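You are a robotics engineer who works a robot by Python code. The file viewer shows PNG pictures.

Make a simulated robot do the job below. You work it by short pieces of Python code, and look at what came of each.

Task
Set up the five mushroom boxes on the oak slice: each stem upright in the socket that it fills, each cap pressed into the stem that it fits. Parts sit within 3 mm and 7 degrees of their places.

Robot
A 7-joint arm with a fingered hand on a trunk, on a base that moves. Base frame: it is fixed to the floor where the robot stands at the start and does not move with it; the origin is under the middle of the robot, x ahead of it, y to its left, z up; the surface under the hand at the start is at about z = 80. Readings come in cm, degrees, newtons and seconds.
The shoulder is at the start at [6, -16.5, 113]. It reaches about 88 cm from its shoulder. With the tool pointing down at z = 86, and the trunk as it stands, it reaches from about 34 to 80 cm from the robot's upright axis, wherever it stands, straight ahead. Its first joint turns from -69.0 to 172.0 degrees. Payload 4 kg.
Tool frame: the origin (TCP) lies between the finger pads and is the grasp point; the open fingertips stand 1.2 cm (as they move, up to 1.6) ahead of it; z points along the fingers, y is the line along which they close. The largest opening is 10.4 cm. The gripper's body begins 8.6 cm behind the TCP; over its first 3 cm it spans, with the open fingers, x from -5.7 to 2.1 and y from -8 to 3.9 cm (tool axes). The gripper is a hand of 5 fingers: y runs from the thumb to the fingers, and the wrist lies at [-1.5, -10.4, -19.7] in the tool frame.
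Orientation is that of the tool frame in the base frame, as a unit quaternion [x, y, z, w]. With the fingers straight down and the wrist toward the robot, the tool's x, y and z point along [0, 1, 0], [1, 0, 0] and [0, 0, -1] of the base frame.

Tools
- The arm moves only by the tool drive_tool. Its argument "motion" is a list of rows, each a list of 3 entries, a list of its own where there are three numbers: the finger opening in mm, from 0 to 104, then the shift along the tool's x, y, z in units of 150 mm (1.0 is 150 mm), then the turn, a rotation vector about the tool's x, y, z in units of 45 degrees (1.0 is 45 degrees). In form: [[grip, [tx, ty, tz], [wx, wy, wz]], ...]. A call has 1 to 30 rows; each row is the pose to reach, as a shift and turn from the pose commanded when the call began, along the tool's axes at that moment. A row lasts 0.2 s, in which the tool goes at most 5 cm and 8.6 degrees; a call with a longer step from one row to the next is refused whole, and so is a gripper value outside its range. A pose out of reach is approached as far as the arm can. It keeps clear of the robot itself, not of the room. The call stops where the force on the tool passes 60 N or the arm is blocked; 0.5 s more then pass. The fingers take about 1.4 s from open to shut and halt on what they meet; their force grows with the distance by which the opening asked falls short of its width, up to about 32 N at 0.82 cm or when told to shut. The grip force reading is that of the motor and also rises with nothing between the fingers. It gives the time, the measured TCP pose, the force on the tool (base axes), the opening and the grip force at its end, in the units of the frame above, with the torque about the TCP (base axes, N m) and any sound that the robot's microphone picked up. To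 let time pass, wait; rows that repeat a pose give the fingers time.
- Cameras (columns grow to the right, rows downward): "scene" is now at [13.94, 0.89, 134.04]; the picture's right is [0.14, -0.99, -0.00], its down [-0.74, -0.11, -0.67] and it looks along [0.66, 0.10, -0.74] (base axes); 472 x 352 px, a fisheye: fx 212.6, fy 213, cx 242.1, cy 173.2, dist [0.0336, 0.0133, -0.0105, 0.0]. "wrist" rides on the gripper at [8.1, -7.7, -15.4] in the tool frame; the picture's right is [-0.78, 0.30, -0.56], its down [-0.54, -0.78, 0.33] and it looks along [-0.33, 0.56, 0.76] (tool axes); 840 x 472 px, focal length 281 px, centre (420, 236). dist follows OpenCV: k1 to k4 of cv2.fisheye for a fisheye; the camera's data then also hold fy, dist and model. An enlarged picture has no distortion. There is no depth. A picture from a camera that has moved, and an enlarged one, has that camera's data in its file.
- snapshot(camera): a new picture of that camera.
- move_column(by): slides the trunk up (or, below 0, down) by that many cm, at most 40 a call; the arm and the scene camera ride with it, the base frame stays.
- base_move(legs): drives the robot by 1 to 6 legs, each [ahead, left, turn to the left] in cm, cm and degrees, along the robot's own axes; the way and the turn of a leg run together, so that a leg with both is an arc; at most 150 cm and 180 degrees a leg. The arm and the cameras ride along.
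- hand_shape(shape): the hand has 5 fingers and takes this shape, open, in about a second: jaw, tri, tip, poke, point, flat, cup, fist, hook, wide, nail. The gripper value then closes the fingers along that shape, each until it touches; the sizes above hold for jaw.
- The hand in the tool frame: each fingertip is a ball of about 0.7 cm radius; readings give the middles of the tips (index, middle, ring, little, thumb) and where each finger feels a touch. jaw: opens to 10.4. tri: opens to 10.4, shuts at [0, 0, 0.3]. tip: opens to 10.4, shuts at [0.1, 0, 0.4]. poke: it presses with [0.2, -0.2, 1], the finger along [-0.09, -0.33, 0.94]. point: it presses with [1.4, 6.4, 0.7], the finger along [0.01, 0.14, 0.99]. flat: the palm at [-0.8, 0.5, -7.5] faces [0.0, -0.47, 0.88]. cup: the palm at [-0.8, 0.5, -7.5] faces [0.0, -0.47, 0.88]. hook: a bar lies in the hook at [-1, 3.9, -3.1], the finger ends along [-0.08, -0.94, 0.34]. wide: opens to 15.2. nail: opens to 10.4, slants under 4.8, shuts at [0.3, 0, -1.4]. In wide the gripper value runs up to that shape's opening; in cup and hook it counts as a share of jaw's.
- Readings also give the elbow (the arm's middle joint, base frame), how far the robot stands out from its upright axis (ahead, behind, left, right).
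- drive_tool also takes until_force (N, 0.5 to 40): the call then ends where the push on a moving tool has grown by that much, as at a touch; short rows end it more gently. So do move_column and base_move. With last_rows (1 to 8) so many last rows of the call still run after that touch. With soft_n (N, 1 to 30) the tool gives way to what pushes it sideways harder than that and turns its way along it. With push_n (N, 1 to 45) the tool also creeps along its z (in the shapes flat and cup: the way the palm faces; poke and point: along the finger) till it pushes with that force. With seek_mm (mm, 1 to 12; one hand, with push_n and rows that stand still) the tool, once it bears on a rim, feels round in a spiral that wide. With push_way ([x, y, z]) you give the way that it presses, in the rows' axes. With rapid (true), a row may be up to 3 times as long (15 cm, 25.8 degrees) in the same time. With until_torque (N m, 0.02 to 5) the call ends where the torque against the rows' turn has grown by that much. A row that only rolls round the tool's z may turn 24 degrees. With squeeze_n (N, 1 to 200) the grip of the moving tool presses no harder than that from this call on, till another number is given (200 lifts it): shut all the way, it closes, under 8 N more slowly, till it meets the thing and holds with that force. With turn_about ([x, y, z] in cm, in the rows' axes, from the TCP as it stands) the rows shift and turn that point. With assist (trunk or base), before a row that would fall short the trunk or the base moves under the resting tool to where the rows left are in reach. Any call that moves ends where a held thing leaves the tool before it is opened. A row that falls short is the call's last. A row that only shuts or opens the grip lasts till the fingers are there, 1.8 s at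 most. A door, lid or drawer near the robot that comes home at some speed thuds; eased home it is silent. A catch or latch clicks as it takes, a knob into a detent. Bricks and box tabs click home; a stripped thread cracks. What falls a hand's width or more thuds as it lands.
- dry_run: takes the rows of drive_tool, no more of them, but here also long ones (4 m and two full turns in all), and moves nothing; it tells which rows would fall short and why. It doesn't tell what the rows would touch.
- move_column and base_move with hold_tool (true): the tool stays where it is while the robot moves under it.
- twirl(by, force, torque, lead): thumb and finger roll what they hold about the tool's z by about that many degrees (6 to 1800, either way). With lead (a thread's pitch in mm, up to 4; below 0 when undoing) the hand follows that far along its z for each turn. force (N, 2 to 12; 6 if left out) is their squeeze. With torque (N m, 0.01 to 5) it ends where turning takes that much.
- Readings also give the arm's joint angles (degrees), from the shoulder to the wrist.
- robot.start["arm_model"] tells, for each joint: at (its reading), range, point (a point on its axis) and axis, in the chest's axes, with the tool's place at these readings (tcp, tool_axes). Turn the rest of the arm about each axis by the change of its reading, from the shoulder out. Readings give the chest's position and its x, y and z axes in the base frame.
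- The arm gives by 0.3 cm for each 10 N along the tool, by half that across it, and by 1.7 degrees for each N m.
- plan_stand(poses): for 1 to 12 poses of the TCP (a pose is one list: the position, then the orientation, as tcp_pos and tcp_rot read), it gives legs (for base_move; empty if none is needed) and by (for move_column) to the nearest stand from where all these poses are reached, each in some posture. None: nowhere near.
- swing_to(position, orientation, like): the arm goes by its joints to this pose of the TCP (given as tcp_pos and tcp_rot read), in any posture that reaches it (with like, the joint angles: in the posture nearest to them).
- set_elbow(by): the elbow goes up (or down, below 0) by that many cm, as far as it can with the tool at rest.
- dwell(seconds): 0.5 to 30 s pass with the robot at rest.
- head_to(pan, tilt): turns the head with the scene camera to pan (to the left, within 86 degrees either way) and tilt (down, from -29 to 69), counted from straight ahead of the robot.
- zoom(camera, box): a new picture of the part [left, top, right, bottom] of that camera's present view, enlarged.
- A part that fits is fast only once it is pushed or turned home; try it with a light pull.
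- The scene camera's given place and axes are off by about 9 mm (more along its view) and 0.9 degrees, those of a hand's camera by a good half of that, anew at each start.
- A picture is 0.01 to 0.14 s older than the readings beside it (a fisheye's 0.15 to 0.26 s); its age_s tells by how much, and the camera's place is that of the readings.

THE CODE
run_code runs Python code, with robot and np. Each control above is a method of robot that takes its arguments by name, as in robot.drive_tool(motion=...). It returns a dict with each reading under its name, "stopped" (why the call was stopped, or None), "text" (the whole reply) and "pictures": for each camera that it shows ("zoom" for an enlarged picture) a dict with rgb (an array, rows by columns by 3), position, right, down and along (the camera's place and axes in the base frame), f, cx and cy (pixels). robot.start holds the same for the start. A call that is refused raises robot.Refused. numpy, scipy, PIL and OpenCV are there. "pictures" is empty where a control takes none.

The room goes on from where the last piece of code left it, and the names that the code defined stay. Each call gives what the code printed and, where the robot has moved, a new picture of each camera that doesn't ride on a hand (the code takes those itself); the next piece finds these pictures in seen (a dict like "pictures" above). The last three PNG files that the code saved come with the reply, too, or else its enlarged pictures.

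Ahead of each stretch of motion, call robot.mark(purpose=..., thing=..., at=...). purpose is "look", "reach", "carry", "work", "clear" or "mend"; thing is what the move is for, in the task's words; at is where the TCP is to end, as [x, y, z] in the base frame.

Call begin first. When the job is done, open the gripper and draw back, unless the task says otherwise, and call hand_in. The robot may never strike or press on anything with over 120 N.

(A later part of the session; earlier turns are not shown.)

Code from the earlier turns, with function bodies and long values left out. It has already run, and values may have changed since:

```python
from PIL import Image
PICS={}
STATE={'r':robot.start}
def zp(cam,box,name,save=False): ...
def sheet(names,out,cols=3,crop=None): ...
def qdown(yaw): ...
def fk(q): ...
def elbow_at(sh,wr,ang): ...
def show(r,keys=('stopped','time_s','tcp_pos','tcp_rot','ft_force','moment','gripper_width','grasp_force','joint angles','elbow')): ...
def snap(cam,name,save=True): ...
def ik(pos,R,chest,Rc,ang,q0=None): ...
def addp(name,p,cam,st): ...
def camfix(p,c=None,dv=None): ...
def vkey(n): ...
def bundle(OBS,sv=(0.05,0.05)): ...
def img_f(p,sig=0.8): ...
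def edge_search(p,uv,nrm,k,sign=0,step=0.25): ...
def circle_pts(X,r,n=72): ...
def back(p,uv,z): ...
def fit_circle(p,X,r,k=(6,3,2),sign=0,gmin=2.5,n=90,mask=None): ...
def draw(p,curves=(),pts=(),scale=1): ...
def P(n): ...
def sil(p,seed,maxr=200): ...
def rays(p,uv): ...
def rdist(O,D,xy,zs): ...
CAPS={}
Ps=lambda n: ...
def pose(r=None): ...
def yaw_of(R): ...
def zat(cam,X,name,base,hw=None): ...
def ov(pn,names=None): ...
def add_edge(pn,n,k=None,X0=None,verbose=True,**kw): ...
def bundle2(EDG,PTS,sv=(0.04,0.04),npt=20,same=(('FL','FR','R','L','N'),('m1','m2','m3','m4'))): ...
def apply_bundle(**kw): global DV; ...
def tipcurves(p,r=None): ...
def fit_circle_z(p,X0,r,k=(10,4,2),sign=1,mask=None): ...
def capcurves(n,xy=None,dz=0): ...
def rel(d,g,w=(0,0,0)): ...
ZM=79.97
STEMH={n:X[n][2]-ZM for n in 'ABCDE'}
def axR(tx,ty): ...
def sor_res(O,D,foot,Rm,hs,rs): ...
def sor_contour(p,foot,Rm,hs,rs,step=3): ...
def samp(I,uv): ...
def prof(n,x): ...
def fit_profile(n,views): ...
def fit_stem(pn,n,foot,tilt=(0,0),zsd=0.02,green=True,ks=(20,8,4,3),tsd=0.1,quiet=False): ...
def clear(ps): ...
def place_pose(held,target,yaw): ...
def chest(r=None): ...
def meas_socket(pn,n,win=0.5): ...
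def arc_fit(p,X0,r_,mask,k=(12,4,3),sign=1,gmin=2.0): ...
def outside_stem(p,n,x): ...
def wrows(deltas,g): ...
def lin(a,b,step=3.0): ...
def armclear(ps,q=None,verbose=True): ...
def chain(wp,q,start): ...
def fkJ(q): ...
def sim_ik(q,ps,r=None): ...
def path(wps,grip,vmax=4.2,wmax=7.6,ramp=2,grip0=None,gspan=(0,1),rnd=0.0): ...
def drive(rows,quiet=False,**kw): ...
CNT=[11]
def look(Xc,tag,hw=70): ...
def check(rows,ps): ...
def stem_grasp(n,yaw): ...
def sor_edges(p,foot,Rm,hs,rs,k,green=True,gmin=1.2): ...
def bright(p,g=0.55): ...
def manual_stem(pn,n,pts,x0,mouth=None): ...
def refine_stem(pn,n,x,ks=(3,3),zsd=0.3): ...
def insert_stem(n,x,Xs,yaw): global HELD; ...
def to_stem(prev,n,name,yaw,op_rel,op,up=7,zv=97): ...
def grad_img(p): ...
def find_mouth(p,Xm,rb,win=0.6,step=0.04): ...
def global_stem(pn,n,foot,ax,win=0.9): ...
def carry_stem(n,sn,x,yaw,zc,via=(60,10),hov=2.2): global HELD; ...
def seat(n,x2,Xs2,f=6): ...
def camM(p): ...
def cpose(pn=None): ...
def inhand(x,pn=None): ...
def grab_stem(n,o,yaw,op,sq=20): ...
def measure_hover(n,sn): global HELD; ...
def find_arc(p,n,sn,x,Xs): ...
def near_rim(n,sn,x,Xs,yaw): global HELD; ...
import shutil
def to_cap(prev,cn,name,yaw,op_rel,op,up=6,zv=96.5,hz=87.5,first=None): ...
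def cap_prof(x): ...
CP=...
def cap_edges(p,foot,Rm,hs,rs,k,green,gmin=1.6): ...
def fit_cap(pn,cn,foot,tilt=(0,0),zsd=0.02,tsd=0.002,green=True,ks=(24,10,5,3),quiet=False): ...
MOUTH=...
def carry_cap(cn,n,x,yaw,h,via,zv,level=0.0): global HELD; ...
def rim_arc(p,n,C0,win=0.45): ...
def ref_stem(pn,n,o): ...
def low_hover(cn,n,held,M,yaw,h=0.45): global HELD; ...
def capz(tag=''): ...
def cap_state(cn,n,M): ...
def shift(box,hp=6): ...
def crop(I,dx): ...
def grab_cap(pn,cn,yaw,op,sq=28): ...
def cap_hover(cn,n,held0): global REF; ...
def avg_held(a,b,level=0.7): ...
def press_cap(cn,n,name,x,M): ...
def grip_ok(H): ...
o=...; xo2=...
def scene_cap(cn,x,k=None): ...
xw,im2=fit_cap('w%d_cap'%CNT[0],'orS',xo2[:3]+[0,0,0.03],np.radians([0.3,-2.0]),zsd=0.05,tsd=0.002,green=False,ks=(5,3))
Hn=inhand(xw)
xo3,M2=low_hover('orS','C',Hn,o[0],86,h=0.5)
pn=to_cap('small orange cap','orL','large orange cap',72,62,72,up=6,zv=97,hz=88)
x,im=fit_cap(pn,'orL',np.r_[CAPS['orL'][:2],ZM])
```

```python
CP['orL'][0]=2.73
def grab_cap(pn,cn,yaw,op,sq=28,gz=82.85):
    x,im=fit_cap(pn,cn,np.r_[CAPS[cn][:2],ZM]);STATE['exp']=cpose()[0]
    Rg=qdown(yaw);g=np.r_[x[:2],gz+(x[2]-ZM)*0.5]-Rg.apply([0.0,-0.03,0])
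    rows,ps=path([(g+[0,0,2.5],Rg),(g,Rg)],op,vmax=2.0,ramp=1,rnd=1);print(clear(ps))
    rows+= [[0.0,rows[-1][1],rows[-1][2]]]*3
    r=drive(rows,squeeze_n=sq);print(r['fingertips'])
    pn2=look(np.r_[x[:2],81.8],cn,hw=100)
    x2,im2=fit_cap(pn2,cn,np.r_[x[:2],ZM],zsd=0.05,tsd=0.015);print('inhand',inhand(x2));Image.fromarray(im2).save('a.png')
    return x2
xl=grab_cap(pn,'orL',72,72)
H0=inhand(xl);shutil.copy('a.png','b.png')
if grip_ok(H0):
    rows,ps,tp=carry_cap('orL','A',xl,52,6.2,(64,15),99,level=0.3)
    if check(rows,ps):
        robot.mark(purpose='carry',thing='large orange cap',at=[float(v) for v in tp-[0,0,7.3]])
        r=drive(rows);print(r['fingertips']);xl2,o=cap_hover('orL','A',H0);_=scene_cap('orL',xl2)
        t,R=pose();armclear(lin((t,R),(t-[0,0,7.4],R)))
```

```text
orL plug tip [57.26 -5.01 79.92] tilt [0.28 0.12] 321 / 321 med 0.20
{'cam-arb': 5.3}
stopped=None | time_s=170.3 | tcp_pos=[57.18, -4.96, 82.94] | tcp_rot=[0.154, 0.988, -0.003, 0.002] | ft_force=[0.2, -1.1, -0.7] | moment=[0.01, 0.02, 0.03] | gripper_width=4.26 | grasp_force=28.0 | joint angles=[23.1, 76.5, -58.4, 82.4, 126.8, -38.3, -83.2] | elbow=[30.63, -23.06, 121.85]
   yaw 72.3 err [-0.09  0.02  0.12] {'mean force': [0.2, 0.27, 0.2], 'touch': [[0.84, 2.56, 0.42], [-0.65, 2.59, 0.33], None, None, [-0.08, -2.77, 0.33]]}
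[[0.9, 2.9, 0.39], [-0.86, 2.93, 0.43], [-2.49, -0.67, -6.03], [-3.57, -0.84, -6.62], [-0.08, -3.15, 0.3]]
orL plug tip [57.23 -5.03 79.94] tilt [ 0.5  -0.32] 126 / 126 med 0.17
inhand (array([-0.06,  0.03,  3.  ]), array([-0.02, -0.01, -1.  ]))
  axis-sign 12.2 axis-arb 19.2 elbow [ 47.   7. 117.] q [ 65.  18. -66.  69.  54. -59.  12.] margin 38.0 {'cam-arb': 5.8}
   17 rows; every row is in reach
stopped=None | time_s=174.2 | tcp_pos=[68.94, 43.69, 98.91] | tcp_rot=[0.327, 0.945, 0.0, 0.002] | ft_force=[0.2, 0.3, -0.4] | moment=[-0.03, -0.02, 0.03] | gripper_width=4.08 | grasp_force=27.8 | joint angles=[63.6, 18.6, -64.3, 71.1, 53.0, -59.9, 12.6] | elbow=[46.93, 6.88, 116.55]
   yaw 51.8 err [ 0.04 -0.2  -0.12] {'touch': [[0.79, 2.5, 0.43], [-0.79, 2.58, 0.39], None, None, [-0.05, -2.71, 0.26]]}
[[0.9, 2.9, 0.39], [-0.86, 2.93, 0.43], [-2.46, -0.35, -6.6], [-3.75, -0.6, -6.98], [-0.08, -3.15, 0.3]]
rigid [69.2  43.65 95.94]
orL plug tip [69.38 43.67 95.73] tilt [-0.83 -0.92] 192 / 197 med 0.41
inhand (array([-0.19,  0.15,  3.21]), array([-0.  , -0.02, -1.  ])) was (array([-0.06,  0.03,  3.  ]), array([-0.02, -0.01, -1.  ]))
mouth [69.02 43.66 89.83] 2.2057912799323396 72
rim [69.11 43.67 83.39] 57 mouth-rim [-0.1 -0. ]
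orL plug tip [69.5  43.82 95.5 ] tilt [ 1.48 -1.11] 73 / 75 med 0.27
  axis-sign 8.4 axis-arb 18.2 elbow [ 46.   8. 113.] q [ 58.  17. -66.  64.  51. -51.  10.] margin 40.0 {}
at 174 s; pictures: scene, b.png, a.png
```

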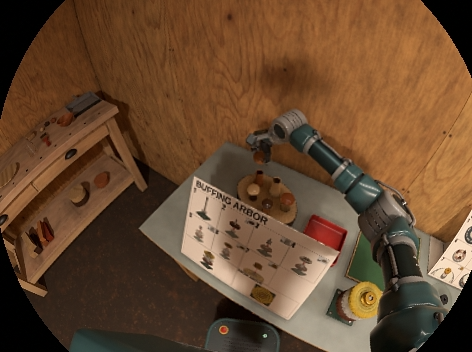

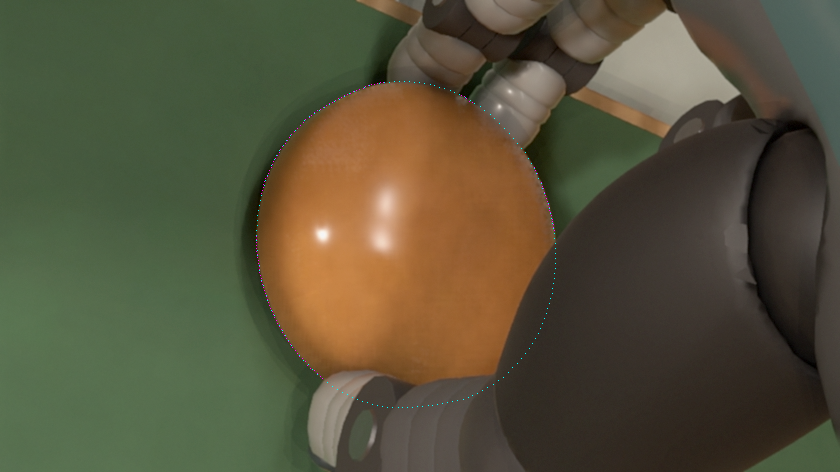

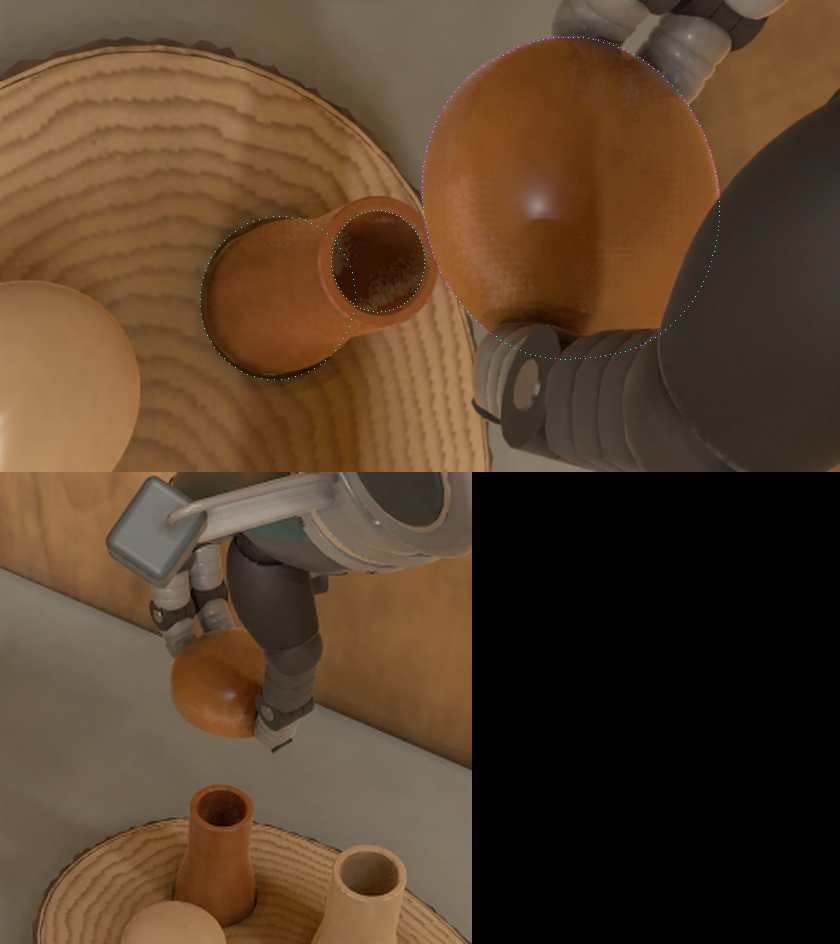

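```python
H1=inhand(xl2);Hn=(H0[0]*0.7+H1[0]*0.3,np.array([-0.008,-0.012,-1.0]))
xl3,M2=low_hover('orL','A',Hn,o[0],52,h=0.5);print(STATE['r']['fingertips'])
```

```text
axis-sign 9.3 axis-arb 19.1 elbow [ 46.   8. 114.] q [ 60.  17. -66.  66.  52. -54.  10.] margin 40.0 {}
stopped=None | time_s=175.5 | tcp_pos=[68.92, 43.88, 93.53] | tcp_rot=[0.328, 0.945, -0.007, 0.0] | ft_force=[0.3, 1.1, -1.0] | moment=[0.01, 0.0, 0.02] | gripper_width=4.11 | grasp_force=27.6 | joint angles=[60.3, 16.7, -66.7, 65.6, 51.6, -54.1, 11.1] | elbow=[46.26, 7.74, 114.74]
   yaw 51.7 err [0.02 0.16 0.14] {'touch': [[0.79, 2.59, 0.43], [-0.7, 2.66, 0.32], None, None, [0.17, -2.82, 0.3]]}
orL plug tip [68.92 43.93 90.47] tilt [ 1.06 -0.25] 219 / 226 med 0.46
rigid [69.03 43.89 90.47]
mouth [68.94 43.75 89.83] 60 offset [ 0.03 -0.18 -0.64]
[[0.89, 2.98, 0.46], [-0.86, 2.93, 0.43], [-2.46, -0.35, -6.6], [-3.75, -0.6, -6.98], [0.05, -3.23, 0.34]]
at 176 s; pictures: scene, a.png
```

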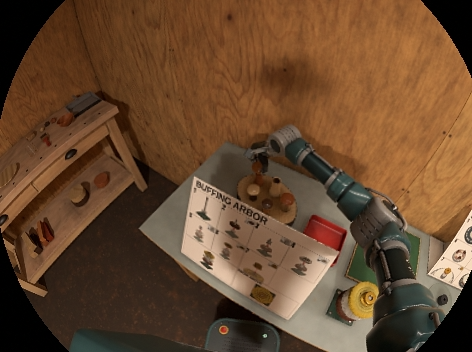

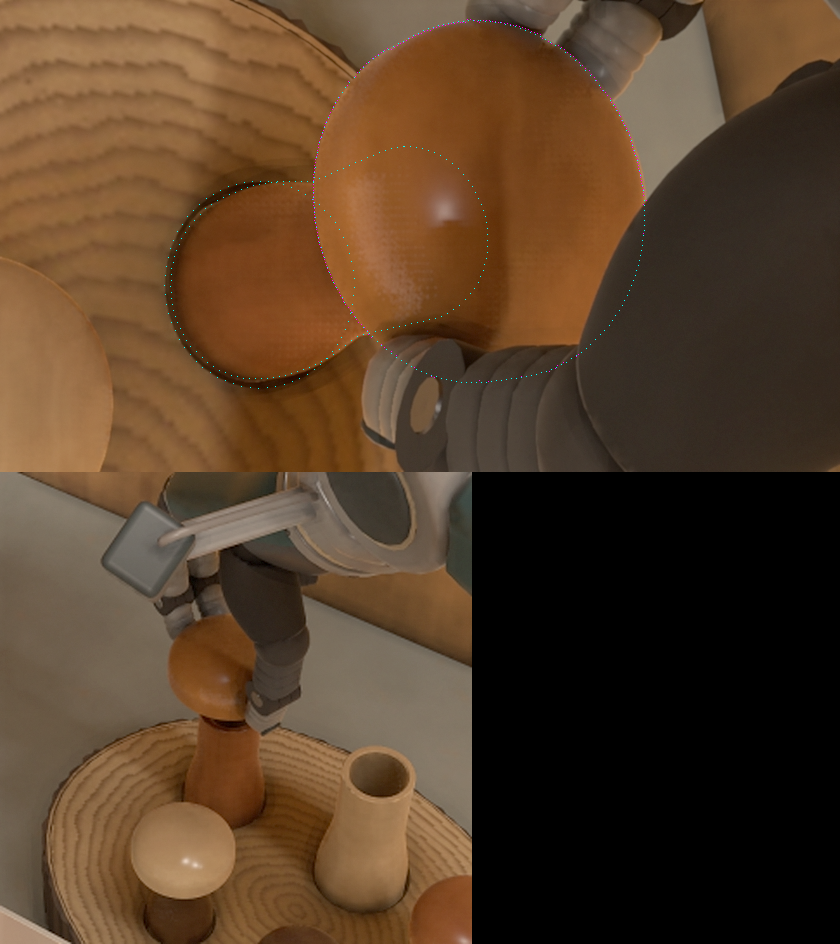

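```python
xl3[:2]+=[0.03,-0.01]
r=press_cap('orL','A','large orange cap',xl3,M2)
```

```text
stopped=stopped in row 10: the force on the tool changed by as much as was asked; the commanded pose now lies on the row's line, as far along as the tool got | time_s=178.1 | tcp_pos=[68.84, 43.76, 91.85] | tcp_rot=[0.327, 0.945, -0.006, 0.001] | ft_force=[-0.9, 0.4, 2.8] | moment=[0.02, -0.05, -0.02] | gripper_width=4.11 | grasp_force=28.0 | joint angles=[59.0, 16.1, -66.7, 63.9, 51.1, -52.2, 10.1] | elbow=[45.65, 8.08, 113.83]
   yaw 51.8 err [-0.08  0.05  0.  ] {'touch': [[0.72, 2.55, 0.43], [-0.7, 2.56, 0.35], None, None, [-0.09, -2.76, 0.22]]}
depth by reading 1.04
stopped=stopped in row 8: the force on the tool changed by as much as was asked; the commanded pose now lies on the row's line, as far along as the tool got | time_s=180.3 | tcp_pos=[69.15, 43.83, 91.7] | tcp_rot=[0.328, 0.945, -0.008, -0.001] | ft_force=[-1.8, -3.0, 6.1] | moment=[-0.12, 0.14, -0.04] | gripper_width=4.15 | grasp_force=28.0 | joint angles=[59.3, 15.1, -66.4, 62.1, 51.6, -52.3, 9.1] | elbow=[45.85, 8.64, 114.13]
   yaw 51.7 err [0.26 0.1  0.  ] {'touch': [[0.8, 2.35, 0.47], [-0.7, 2.36, 0.31], None, None, [-0.09, -2.92, 0.26]], 'heard': 'snap'}
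depth by reading 1.19 HEARD snap
rigid [69.17 43.94 88.85]
orL plug tip [69.1  43.79 88.85] tilt [ 0.87 -0.29] 231 / 235 med 0.46
mouth [68.94 43.72 89.83] 59 offset [-0.16 -0.08  0.98] on-axis depth 0.73 across [ 0.01 -0.06]
at 180 s; pictures: scene, a.png
```

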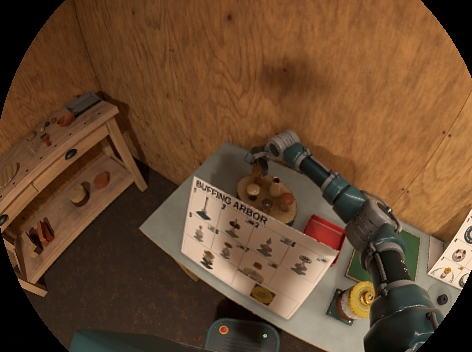

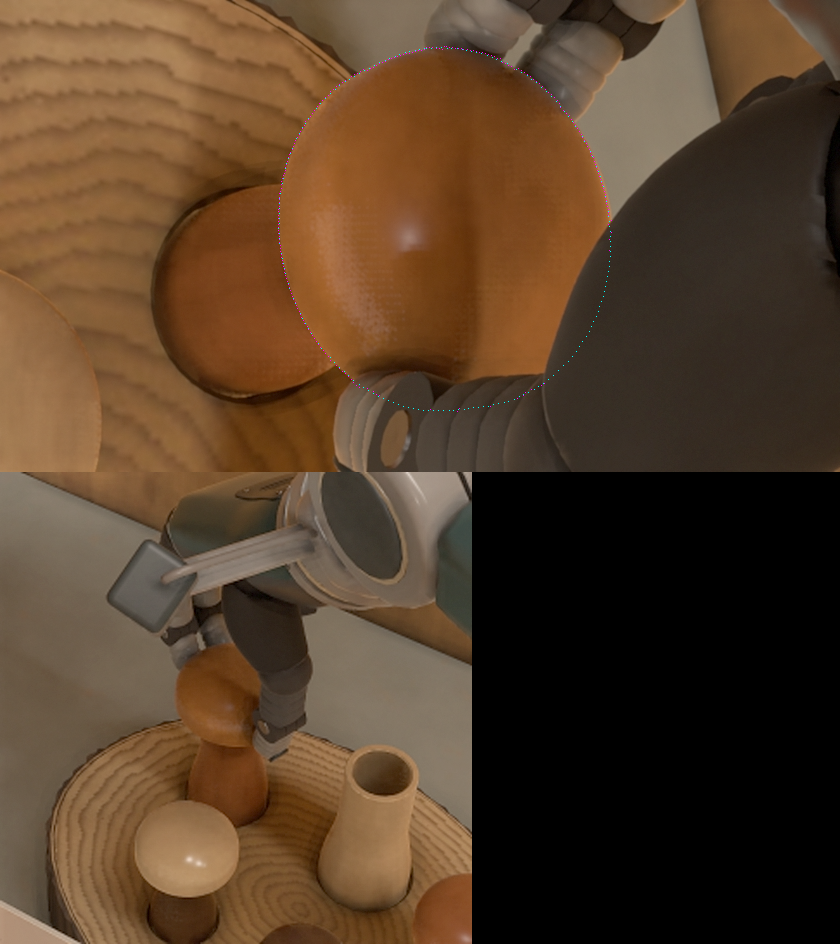

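```python
pn=to_cap('large orange cap','red','red cap',35,67,77,up=7,zv=98,hz=88)
x,im=fit_cap(pn,'red',np.r_[CAPS['red'][:2],ZM])
sheet([im,PICS[vkey(pn)]['rgb'],'s%d_sl'%CNT[0]],'a.png',2)
```

```text
axis-sign 9.2 axis-arb 18.6 elbow [ 32. -22. 121.] q [ 28.  72. -48.  67. 110. -36. -46.] margin 39.0 {}
   18 rows; every row is in reach
stopped=None | time_s=187.3 | tcp_pos=[69.3, -12.51, 87.51] | tcp_rot=[0.46, 0.888, 0.002, 0.0] | ft_force=[0.4, 0.1, -0.1] | moment=[0.01, 0.02, -0.02] | gripper_width=7.59 | grasp_force=0.0 | joint angles=[27.9, 72.3, -48.2, 67.8, 109.4, -35.7, -44.9] | elbow=[32.14, -21.91, 120.43]
   yaw 35.2 err [ 0.16  0.07 -0.71] {}
red plug tip [ 69.34 -12.61  79.98] tilt [ 0.15 -0.07] 338 / 338 med 0.20
at 187 s; pictures: scene, a.png
```

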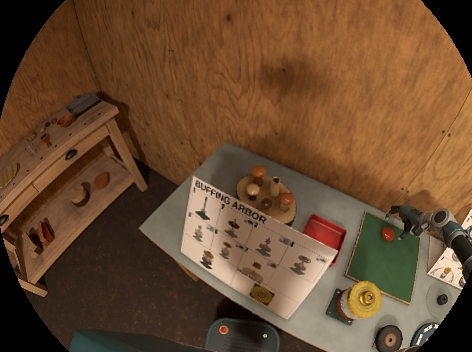

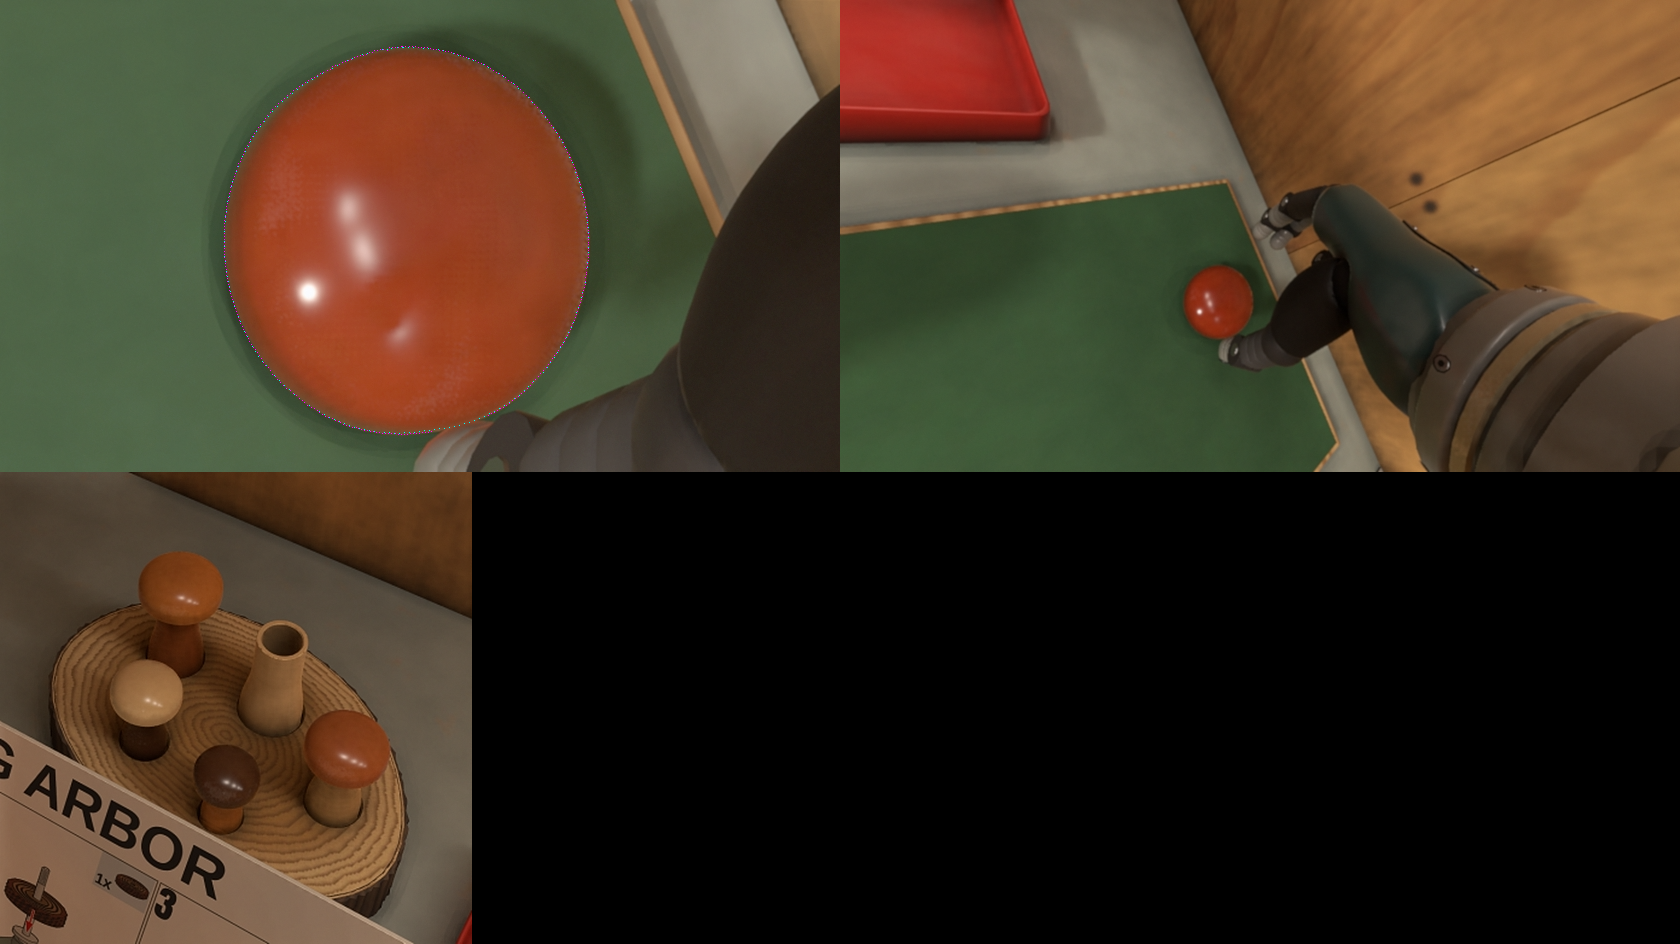

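```python
xr=grab_cap(pn,'red',35,77)
H0=inhand(xr);shutil.copy('a.png','b.png')
if grip_ok(H0):
    rows,ps,tp=carry_cap('red','B',xr,27,6.8,(68.5,12),100,level=0.3)
    ok=check(rows,ps);print('incl. descent');armclear(ps+lin(ps[-1],(ps[-1][0]-[0,0,8],ps[-1][1])))
    if ok:
        robot.mark(purpose='carry',thing='red cap',at=[float(v) for v in tp-[0,0,7.9]])
        r=drive(rows);print(r['fingertips']);xr2,o=cap_hover('red','B',H0);_=scene_cap('red',xr2)
        t,R=pose();armclear(lin((t,R),(t-[0,0,8],R)))
```

```text
red plug tip [ 69.34 -12.61  79.98] tilt [ 0.15 -0.07] 338 / 338 med 0.20
{}
stopped=None | time_s=190.4 | tcp_pos=[69.26, -12.64, 82.84] | tcp_rot=[0.46, 0.888, 0.002, 0.0] | ft_force=[0.7, 0.0, -0.3] | moment=[0.01, -0.03, 0.0] | gripper_width=4.54 | grasp_force=28.1 | joint angles=[25.5, 66.4, -46.5, 60.5, 111.5, -34.7, -52.2] | elbow=[32.61, -20.15, 117.37]
   yaw 35.2 err [-0.1  -0.04 -0.01] {'mean force': [-0.02, -0.06, -0.02], 'touch': [[0.85, 2.93, 0.42], [-0.63, 2.74, 0.39], None, None, [-0.12, -2.99, 0.31]]}
[[0.88, 3.32, 0.33], [-0.83, 3.23, 0.48], [-2.43, -0.7, -6.25], [-3.54, -0.85, -6.76], [0.03, -3.42, 0.34]]
red plug tip [ 69.3  -12.67  79.87] tilt [-0.14  0.27] 165 / 165 med 0.18
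inhand (array([0.08, 0.04, 2.99]), array([ 0.01,  0.  , -1.  ]))
  axis-sign 12.2 axis-arb 17.5 elbow [ 46.   1. 115.] q [ 58.  27. -61.  89.  36. -74.  43.] margin 41.0 {}
   16 rows; every row is in reach
incl. descent
  axis-sign 8.5 axis-arb 14.3 elbow [ 44.   2. 112.] q [ 52.  26. -63.  83.  31. -65.  44.] margin 41.0 {}
stopped=None | time_s=194.2 | tcp_pos=[67.74, 36.54, 100.43] | tcp_rot=[0.523, 0.853, -0.001, 0.001] | ft_force=[-0.1, -0.9, -0.8] | moment=[0.02, 0.0, 0.01] | gripper_width=4.5 | grasp_force=28.4 | joint angles=[58.4, 26.9, -60.7, 88.9, 36.1, -74.2, 43.4] | elbow=[45.81, 1.49, 114.89]
   yaw 27.0 err [ 0.27  0.35 -0.15] {'touch': [[0.8, 2.92, 0.41], [-0.73, 2.78, 0.41], None, None, [0.02, -2.96, 0.31]]}
[[0.99, 3.14, 0.34], [-0.83, 3.23, 0.48], [-2.53, -0.49, -6.44], [-3.69, -0.58, -7.0], [0.03, -3.42, 0.34]]
rigid [67.81 36.67 97.49]
red plug tip [67.81 36.62 97.4 ] tilt [0.72 2.51] 161 / 180 med 0.43
inhand (array([0.04, 0.01, 3.08]), array([ 0.03,  0.03, -1.  ])) was (array([0.08, 0.04, 2.99]), array([ 0.01,  0.  , -1.  ]))
mouth [67.59 36.23 90.78] 2.5100778374412855 71
rim [67.69 36.17 83.39] 56 mouth-rim [-0.1   0.06]
red plug tip [68.61 36.93 96.41] tilt [0.9  0.86] 86 / 86 med 0.26
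  axis-sign 8.4 axis-arb 14.4 elbow [ 44.   2. 112.] q [ 52.  26. -63.  82.  31. -64.  44.] margin 44.0 {}
at 194 s; pictures: scene, b.png, a.png
```

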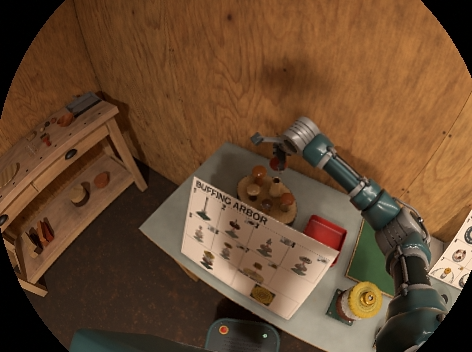

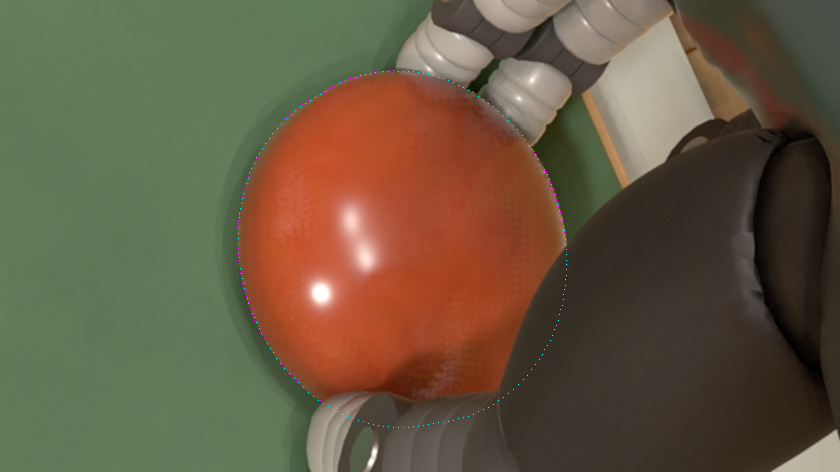

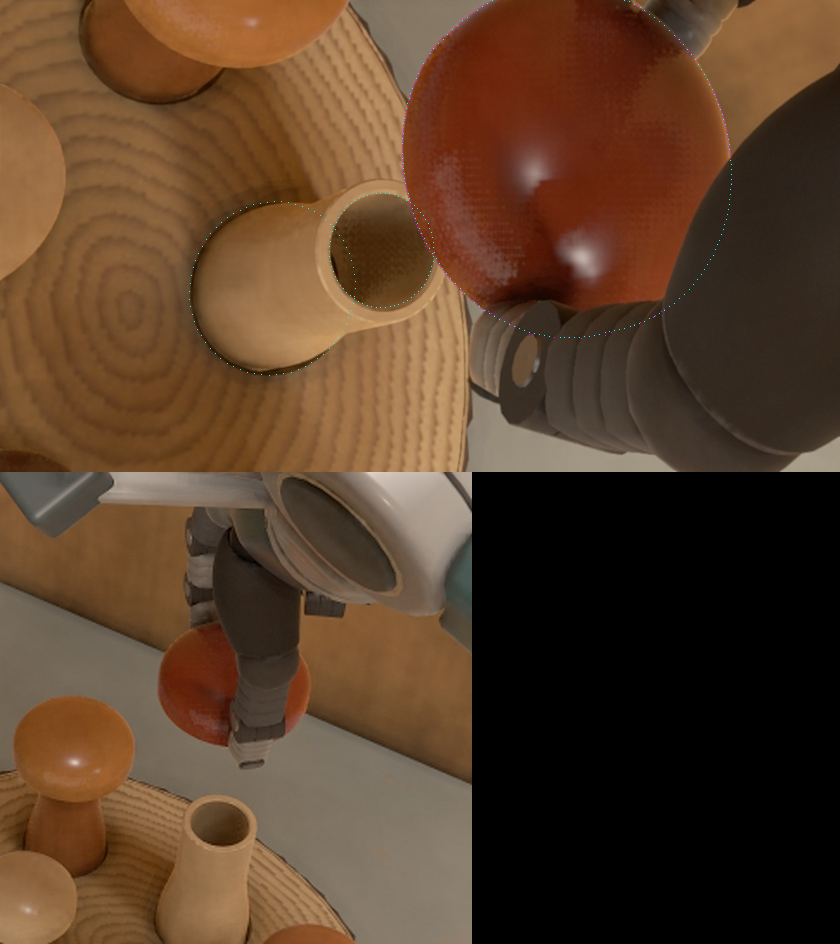

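```python
H1=inhand(xr2);Hn=avg_held(H0,H1,0.8)
xr3,M2=low_hover('red','B',Hn,o[0],27,h=0.5);print(STATE['r']['fingertips'])
```

```text
axis-sign 9.3 axis-arb 14.7 elbow [ 44.   1. 112.] q [ 53.  27. -62.  85.  32. -66.  44.] margin 42.0 {}
stopped=None | time_s=195.7 | tcp_pos=[67.42, 35.8, 94.31] | tcp_rot=[0.524, 0.851, 0.012, -0.004] | ft_force=[0.3, 0.9, -0.5] | moment=[0.04, 0.0, 0.04] | gripper_width=4.5 | grasp_force=27.9 | joint angles=[52.8, 28.1, -62.6, 86.7, 32.0, -65.5, 45.0] | elbow=[44.61, 0.64, 112.7]
   yaw 26.7 err [-0.17 -0.29 -0.01] {'touch': [[0.83, 2.9, 0.33], [-0.69, 2.86, 0.37], None, None, [0.04, -2.99, 0.27]]}
red plug tip [67.64 35.95 91.32] tilt [ 0.4  -0.53] 237 / 251 med 0.48
rigid [67.68 35.93 91.32]
mouth [67.68 36.2  90.78] 58 offset [ 0.04  0.25 -0.54]
[[0.99, 3.14, 0.34], [-0.83, 3.23, 0.48], [-2.53, -0.49, -6.44], [-3.69, -0.58, -7.0], [0.03, -3.42, 0.34]]
at 196 s; pictures: scene, a.png
```

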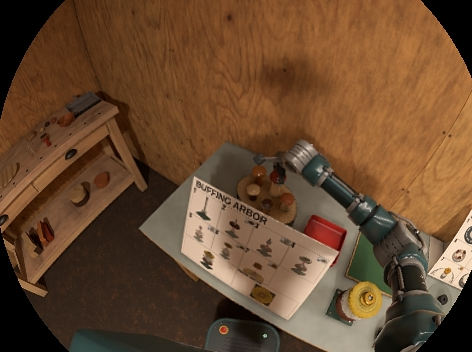

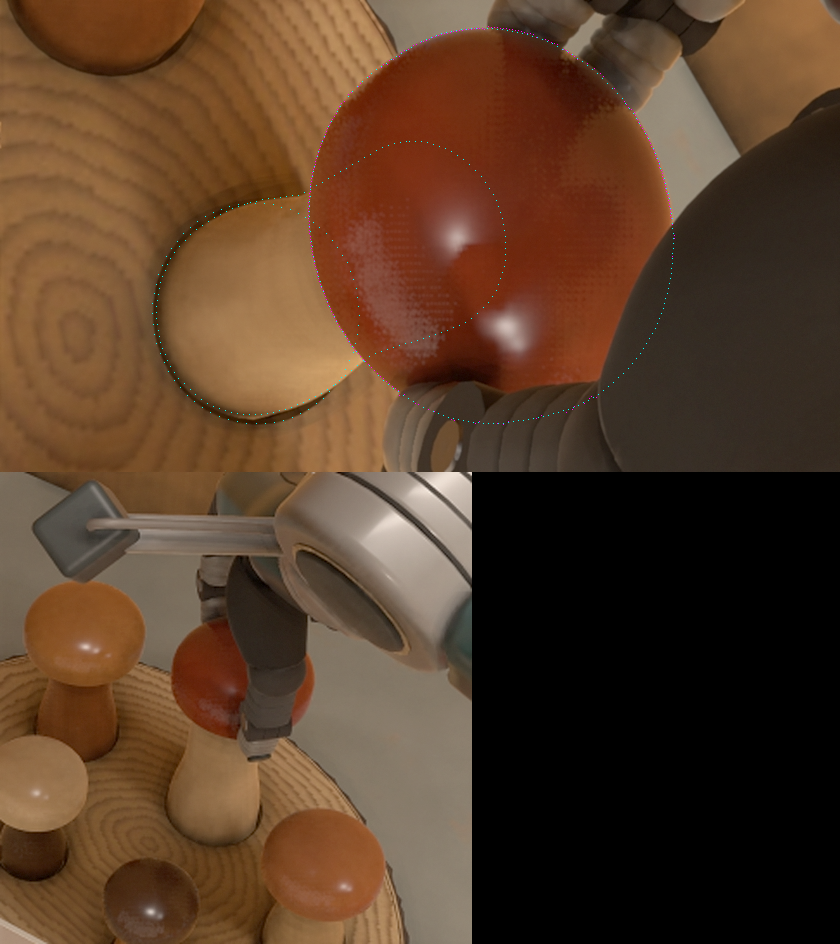

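```python
r=press_cap('red','B','red cap',xr3,M2-[0.02,0.02,0])
```

```text
stopped=stopped in row 10: the force on the tool changed by as much as was asked; the commanded pose now lies on the row's line, as far along as the tool got | time_s=198.1 | tcp_pos=[67.59, 36.05, 92.83] | tcp_rot=[0.524, 0.852, 0.012, -0.004] | ft_force=[-1.2, -0.8, 2.3] | moment=[-0.01, 0.03, 0.03] | gripper_width=4.49 | grasp_force=27.6 | joint angles=[51.7, 27.2, -62.8, 84.9, 30.9, -63.9, 44.9] | elbow=[44.15, 0.97, 111.77]
   yaw 26.8 err [0.15 0.02 0.  ] {'touch': [[0.78, 2.91, 0.37], [-0.66, 2.72, 0.42], None, None, [-0.06, -2.91, 0.36]]}
depth by reading 0.97
stopped=stopped in row 7: the force on the tool changed by as much as was asked; the commanded pose now lies on the row's line, as far along as the tool got | time_s=200.1 | tcp_pos=[67.54, 36.25, 92.77] | tcp_rot=[0.523, 0.852, 0.01, -0.005] | ft_force=[-0.4, -1.4, 3.7] | moment=[-0.08, 0.11, 0.0] | gripper_width=4.5 | grasp_force=27.6 | joint angles=[51.7, 26.7, -62.6, 84.3, 31.0, -64.1, 44.4] | elbow=[44.13, 1.33, 111.75]
   yaw 26.9 err [0.05 0.22 0.  ] {'touch': [[0.83, 2.79, 0.4], [-0.69, 2.66, 0.31], None, None, [-0.11, -3.18, 0.26]], 'heard': 'snap'}
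depth by reading 1.03 HEARD snap
rigid [67.67 36.35 89.87]
red plug tip [67.61 36.3  89.87] tilt [ 0.17 -0.24] 228 / 238 med 0.50
mouth [67.62 36.22 90.78] 59 offset [ 0.01 -0.08  0.91] on-axis depth 0.95 across [-0.02 -0.08]
at 200 s; pictures: scene, a.png
```

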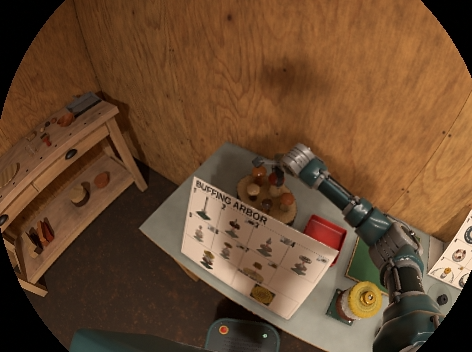

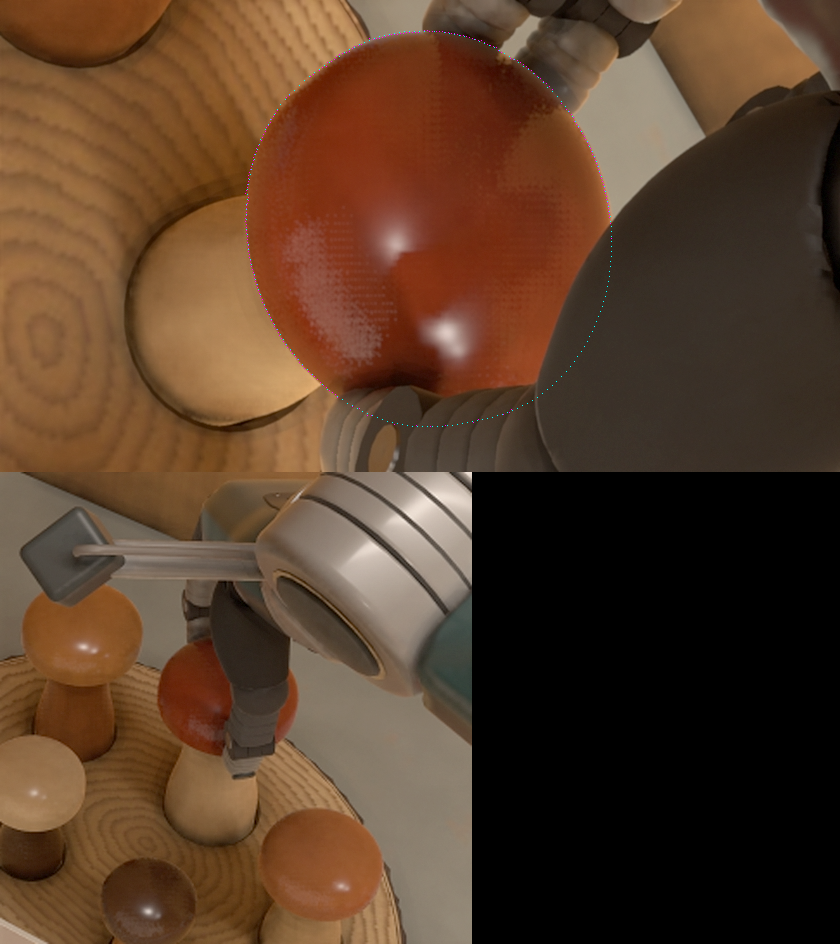

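```python
t,R=pose();STATE['exp']=t.copy()
rows,ps=path([(t+[0,0,8],R),([64,14,106],qdown(45))],85,grip0=71,gspan=(0.4,1.0),rnd=2.5)
if check(rows,ps):
    robot.mark(purpose='clear',thing='red cap',at=[64,14,106])
    drive([rel([0,0,0],71)],quiet=True)
    r=drive(rows)
    pn=look([64,37.5,87],'fin',hw=100)
    b='s%d'%CNT[0];snap('scene',b,False);zp('scene',[228,150,306,228],b+'_sl')
    Image.fromarray(bright(PICS[pn],0.75)['rgb']).save('a.png');Image.fromarray(bright(PICS[b+'_sl'],0.75)['rgb']).resize((944,944),Image.BICUBIC).save('b.png');Image.fromarray(PICS[vkey(pn)]['rgb']).save('c.png')
```

```text
axis-sign 9.0 axis-arb 14.5 elbow [ 37. -19. 122.] q [ 51.  66. -49. 108.  72. -61.   9.] margin 36.0 {}
   10 rows; every row is in reach
stopped=None | time_s=205.3 | tcp_pos=[63.84, 13.9, 105.89] | tcp_rot=[0.385, 0.923, 0.001, 0.003] | ft_force=[-0.3, 0.1, 0.4] | moment=[0.02, 0.0, -0.02] | gripper_width=8.55 | grasp_force=0.1 | joint angles=[49.3, 66.7, -48.3, 109.7, 70.0, -61.3, 10.5] | elbow=[37.03, -18.61, 121.56]
   yaw 44.7 err [-0.16 -0.09 -0.1 ] {}
at 205 s; pictures: scene, a.png, b.png, c.png
```

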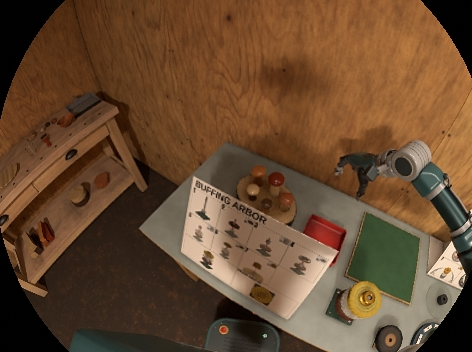

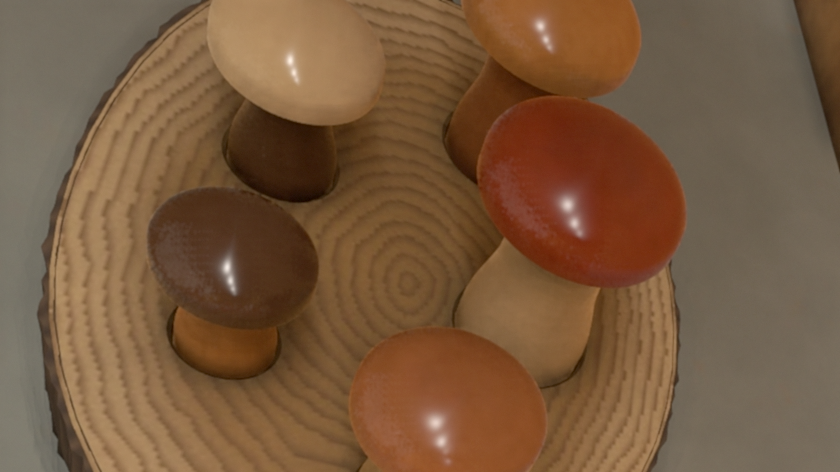

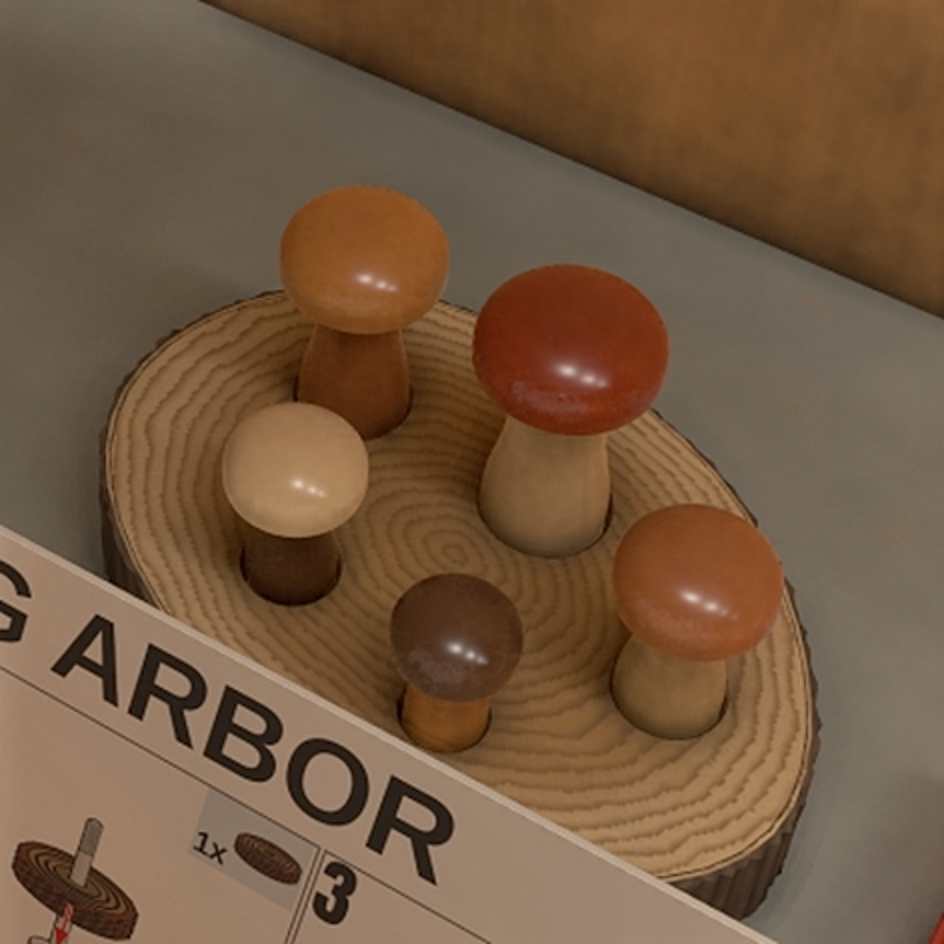

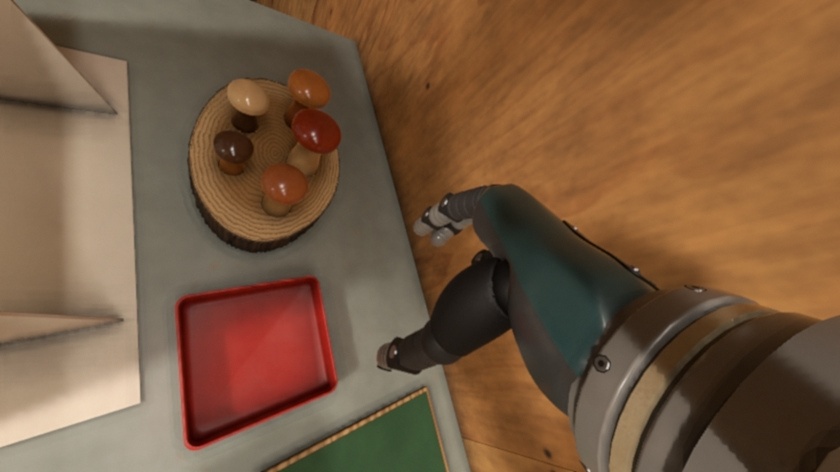

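```python
k=CNT[0];pairs={'E':'brown','D':'cream','C':'orS','A':'orL','B':'red'}
for n,cn in pairs.items():
    zat('wrist',MOUTH[n]-[0,0,1.5],'w%d_%s'%(k,n),'w%d'%k,hw=75)
    res=[];dat=[]
    for pn in ('w%d_%s'%(k,n),'s%d_sl'%k):
        p=P(pn);x,im=fit_cap(pn,cn,MOUTH[n]-[0,0,1.06],zsd=0.004,tsd=0.001,green=False,ks=(16,6,3) if pn[0]=='w' else (7,3,2),quiet=True)
        C,cnt=rim_arc(p,n,np.r_[MOUTH[n][:2]+[0.1,0.05],83.39],win=0.6)
        C=p['position']+(C-p['position'])*(83.55-p['position'][2])/(83.39-p['position'][2])
        dat.append((p['position']-np.r_[C[:2],0],x[:3]+[0,0,1.6]-np.r_[C[:2],0]));res.append((x[:2]-C[:2]).round(2))
    A=np.zeros((3,3));bb=np.zeros(3)
    for o_,q_ in dat:
        d=(q_-o_)/np.linalg.norm(q_-o_);M_=np.eye(3)-np.outer(d,d);A+=M_;bb+=M_@o_
    Y=np.linalg.solve(A,bb);dz=Y[2]-1.6-(MOUTH[n][2]-1.06)
    print(n,cn,'cap off socket axis (cm)',Y[:2],'height vs seated %.2f'%dz,'lean %.1f deg'%np.degrees(np.linalg.norm(Y[:2])/(STEMH[n]+0.5)),res)
a=PICS['s2']['rgb'];b_=PICS['s%d'%k]['rgb']
Image.fromarray(np.hstack([a[150:352,170:472],b_[150:352,170:472]])).resize((1510,505),Image.BICUBIC).save('a.png')
```

```text
E brown cap off socket axis (cm) [ 0.02 -0.03] height vs seated -0.05 lean 0.3 deg [array([-0.01, -0.07]), array([ 0.01, -0.02])]
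D cream cap off socket axis (cm) [0.03 0.03] height vs seated -0.09 lean 0.4 deg [array([-0.  , -0.05]), array([-0.03,  0.01])]
C orS cap off socket axis (cm) [-0.03  0.02] height vs seated -0.07 lean 0.3 deg [array([-0.06, -0.03]), array([-0.06,  0.02])]
A orL cap off socket axis (cm) [-0.11 -0.08] height vs seated 0.16 lean 0.9 deg [array([-0.03,  0.07]), array([ 0.04, -0.02])]
B red cap off socket axis (cm) [-0.01  0.06] height vs seated 0.06 lean 0.4 deg [array([-0.01,  0.08]), array([0.08, 0.09])]
at 205 s; pictures: a.png
```

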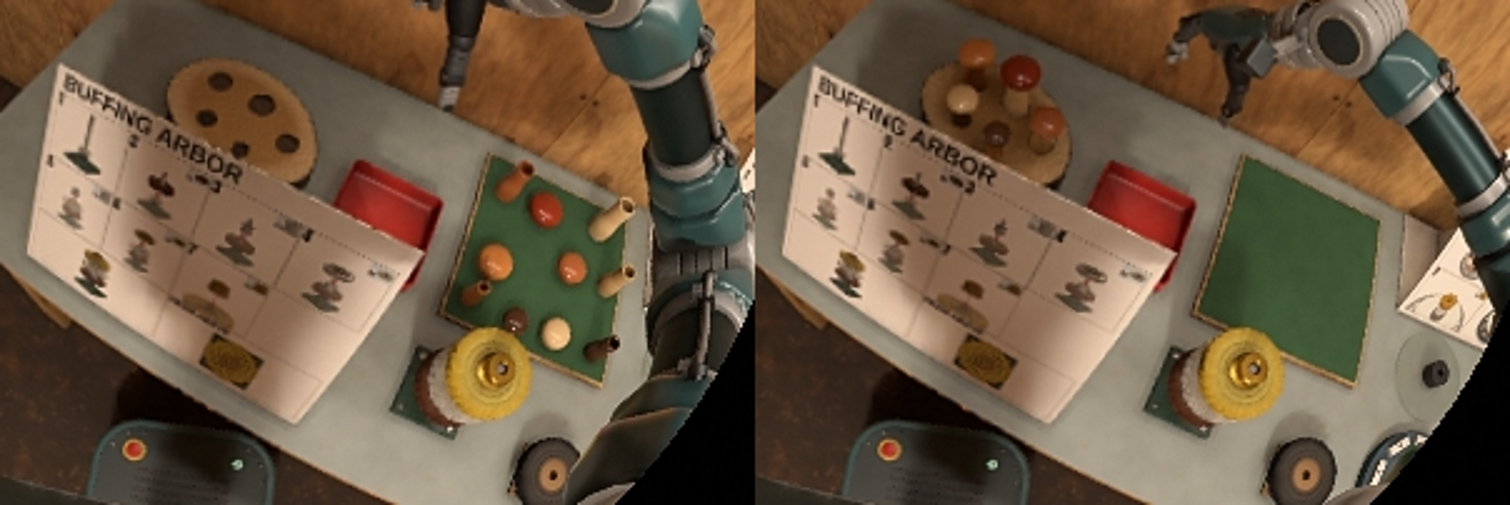

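Request:
hand_in()

```text
Handed in.
```

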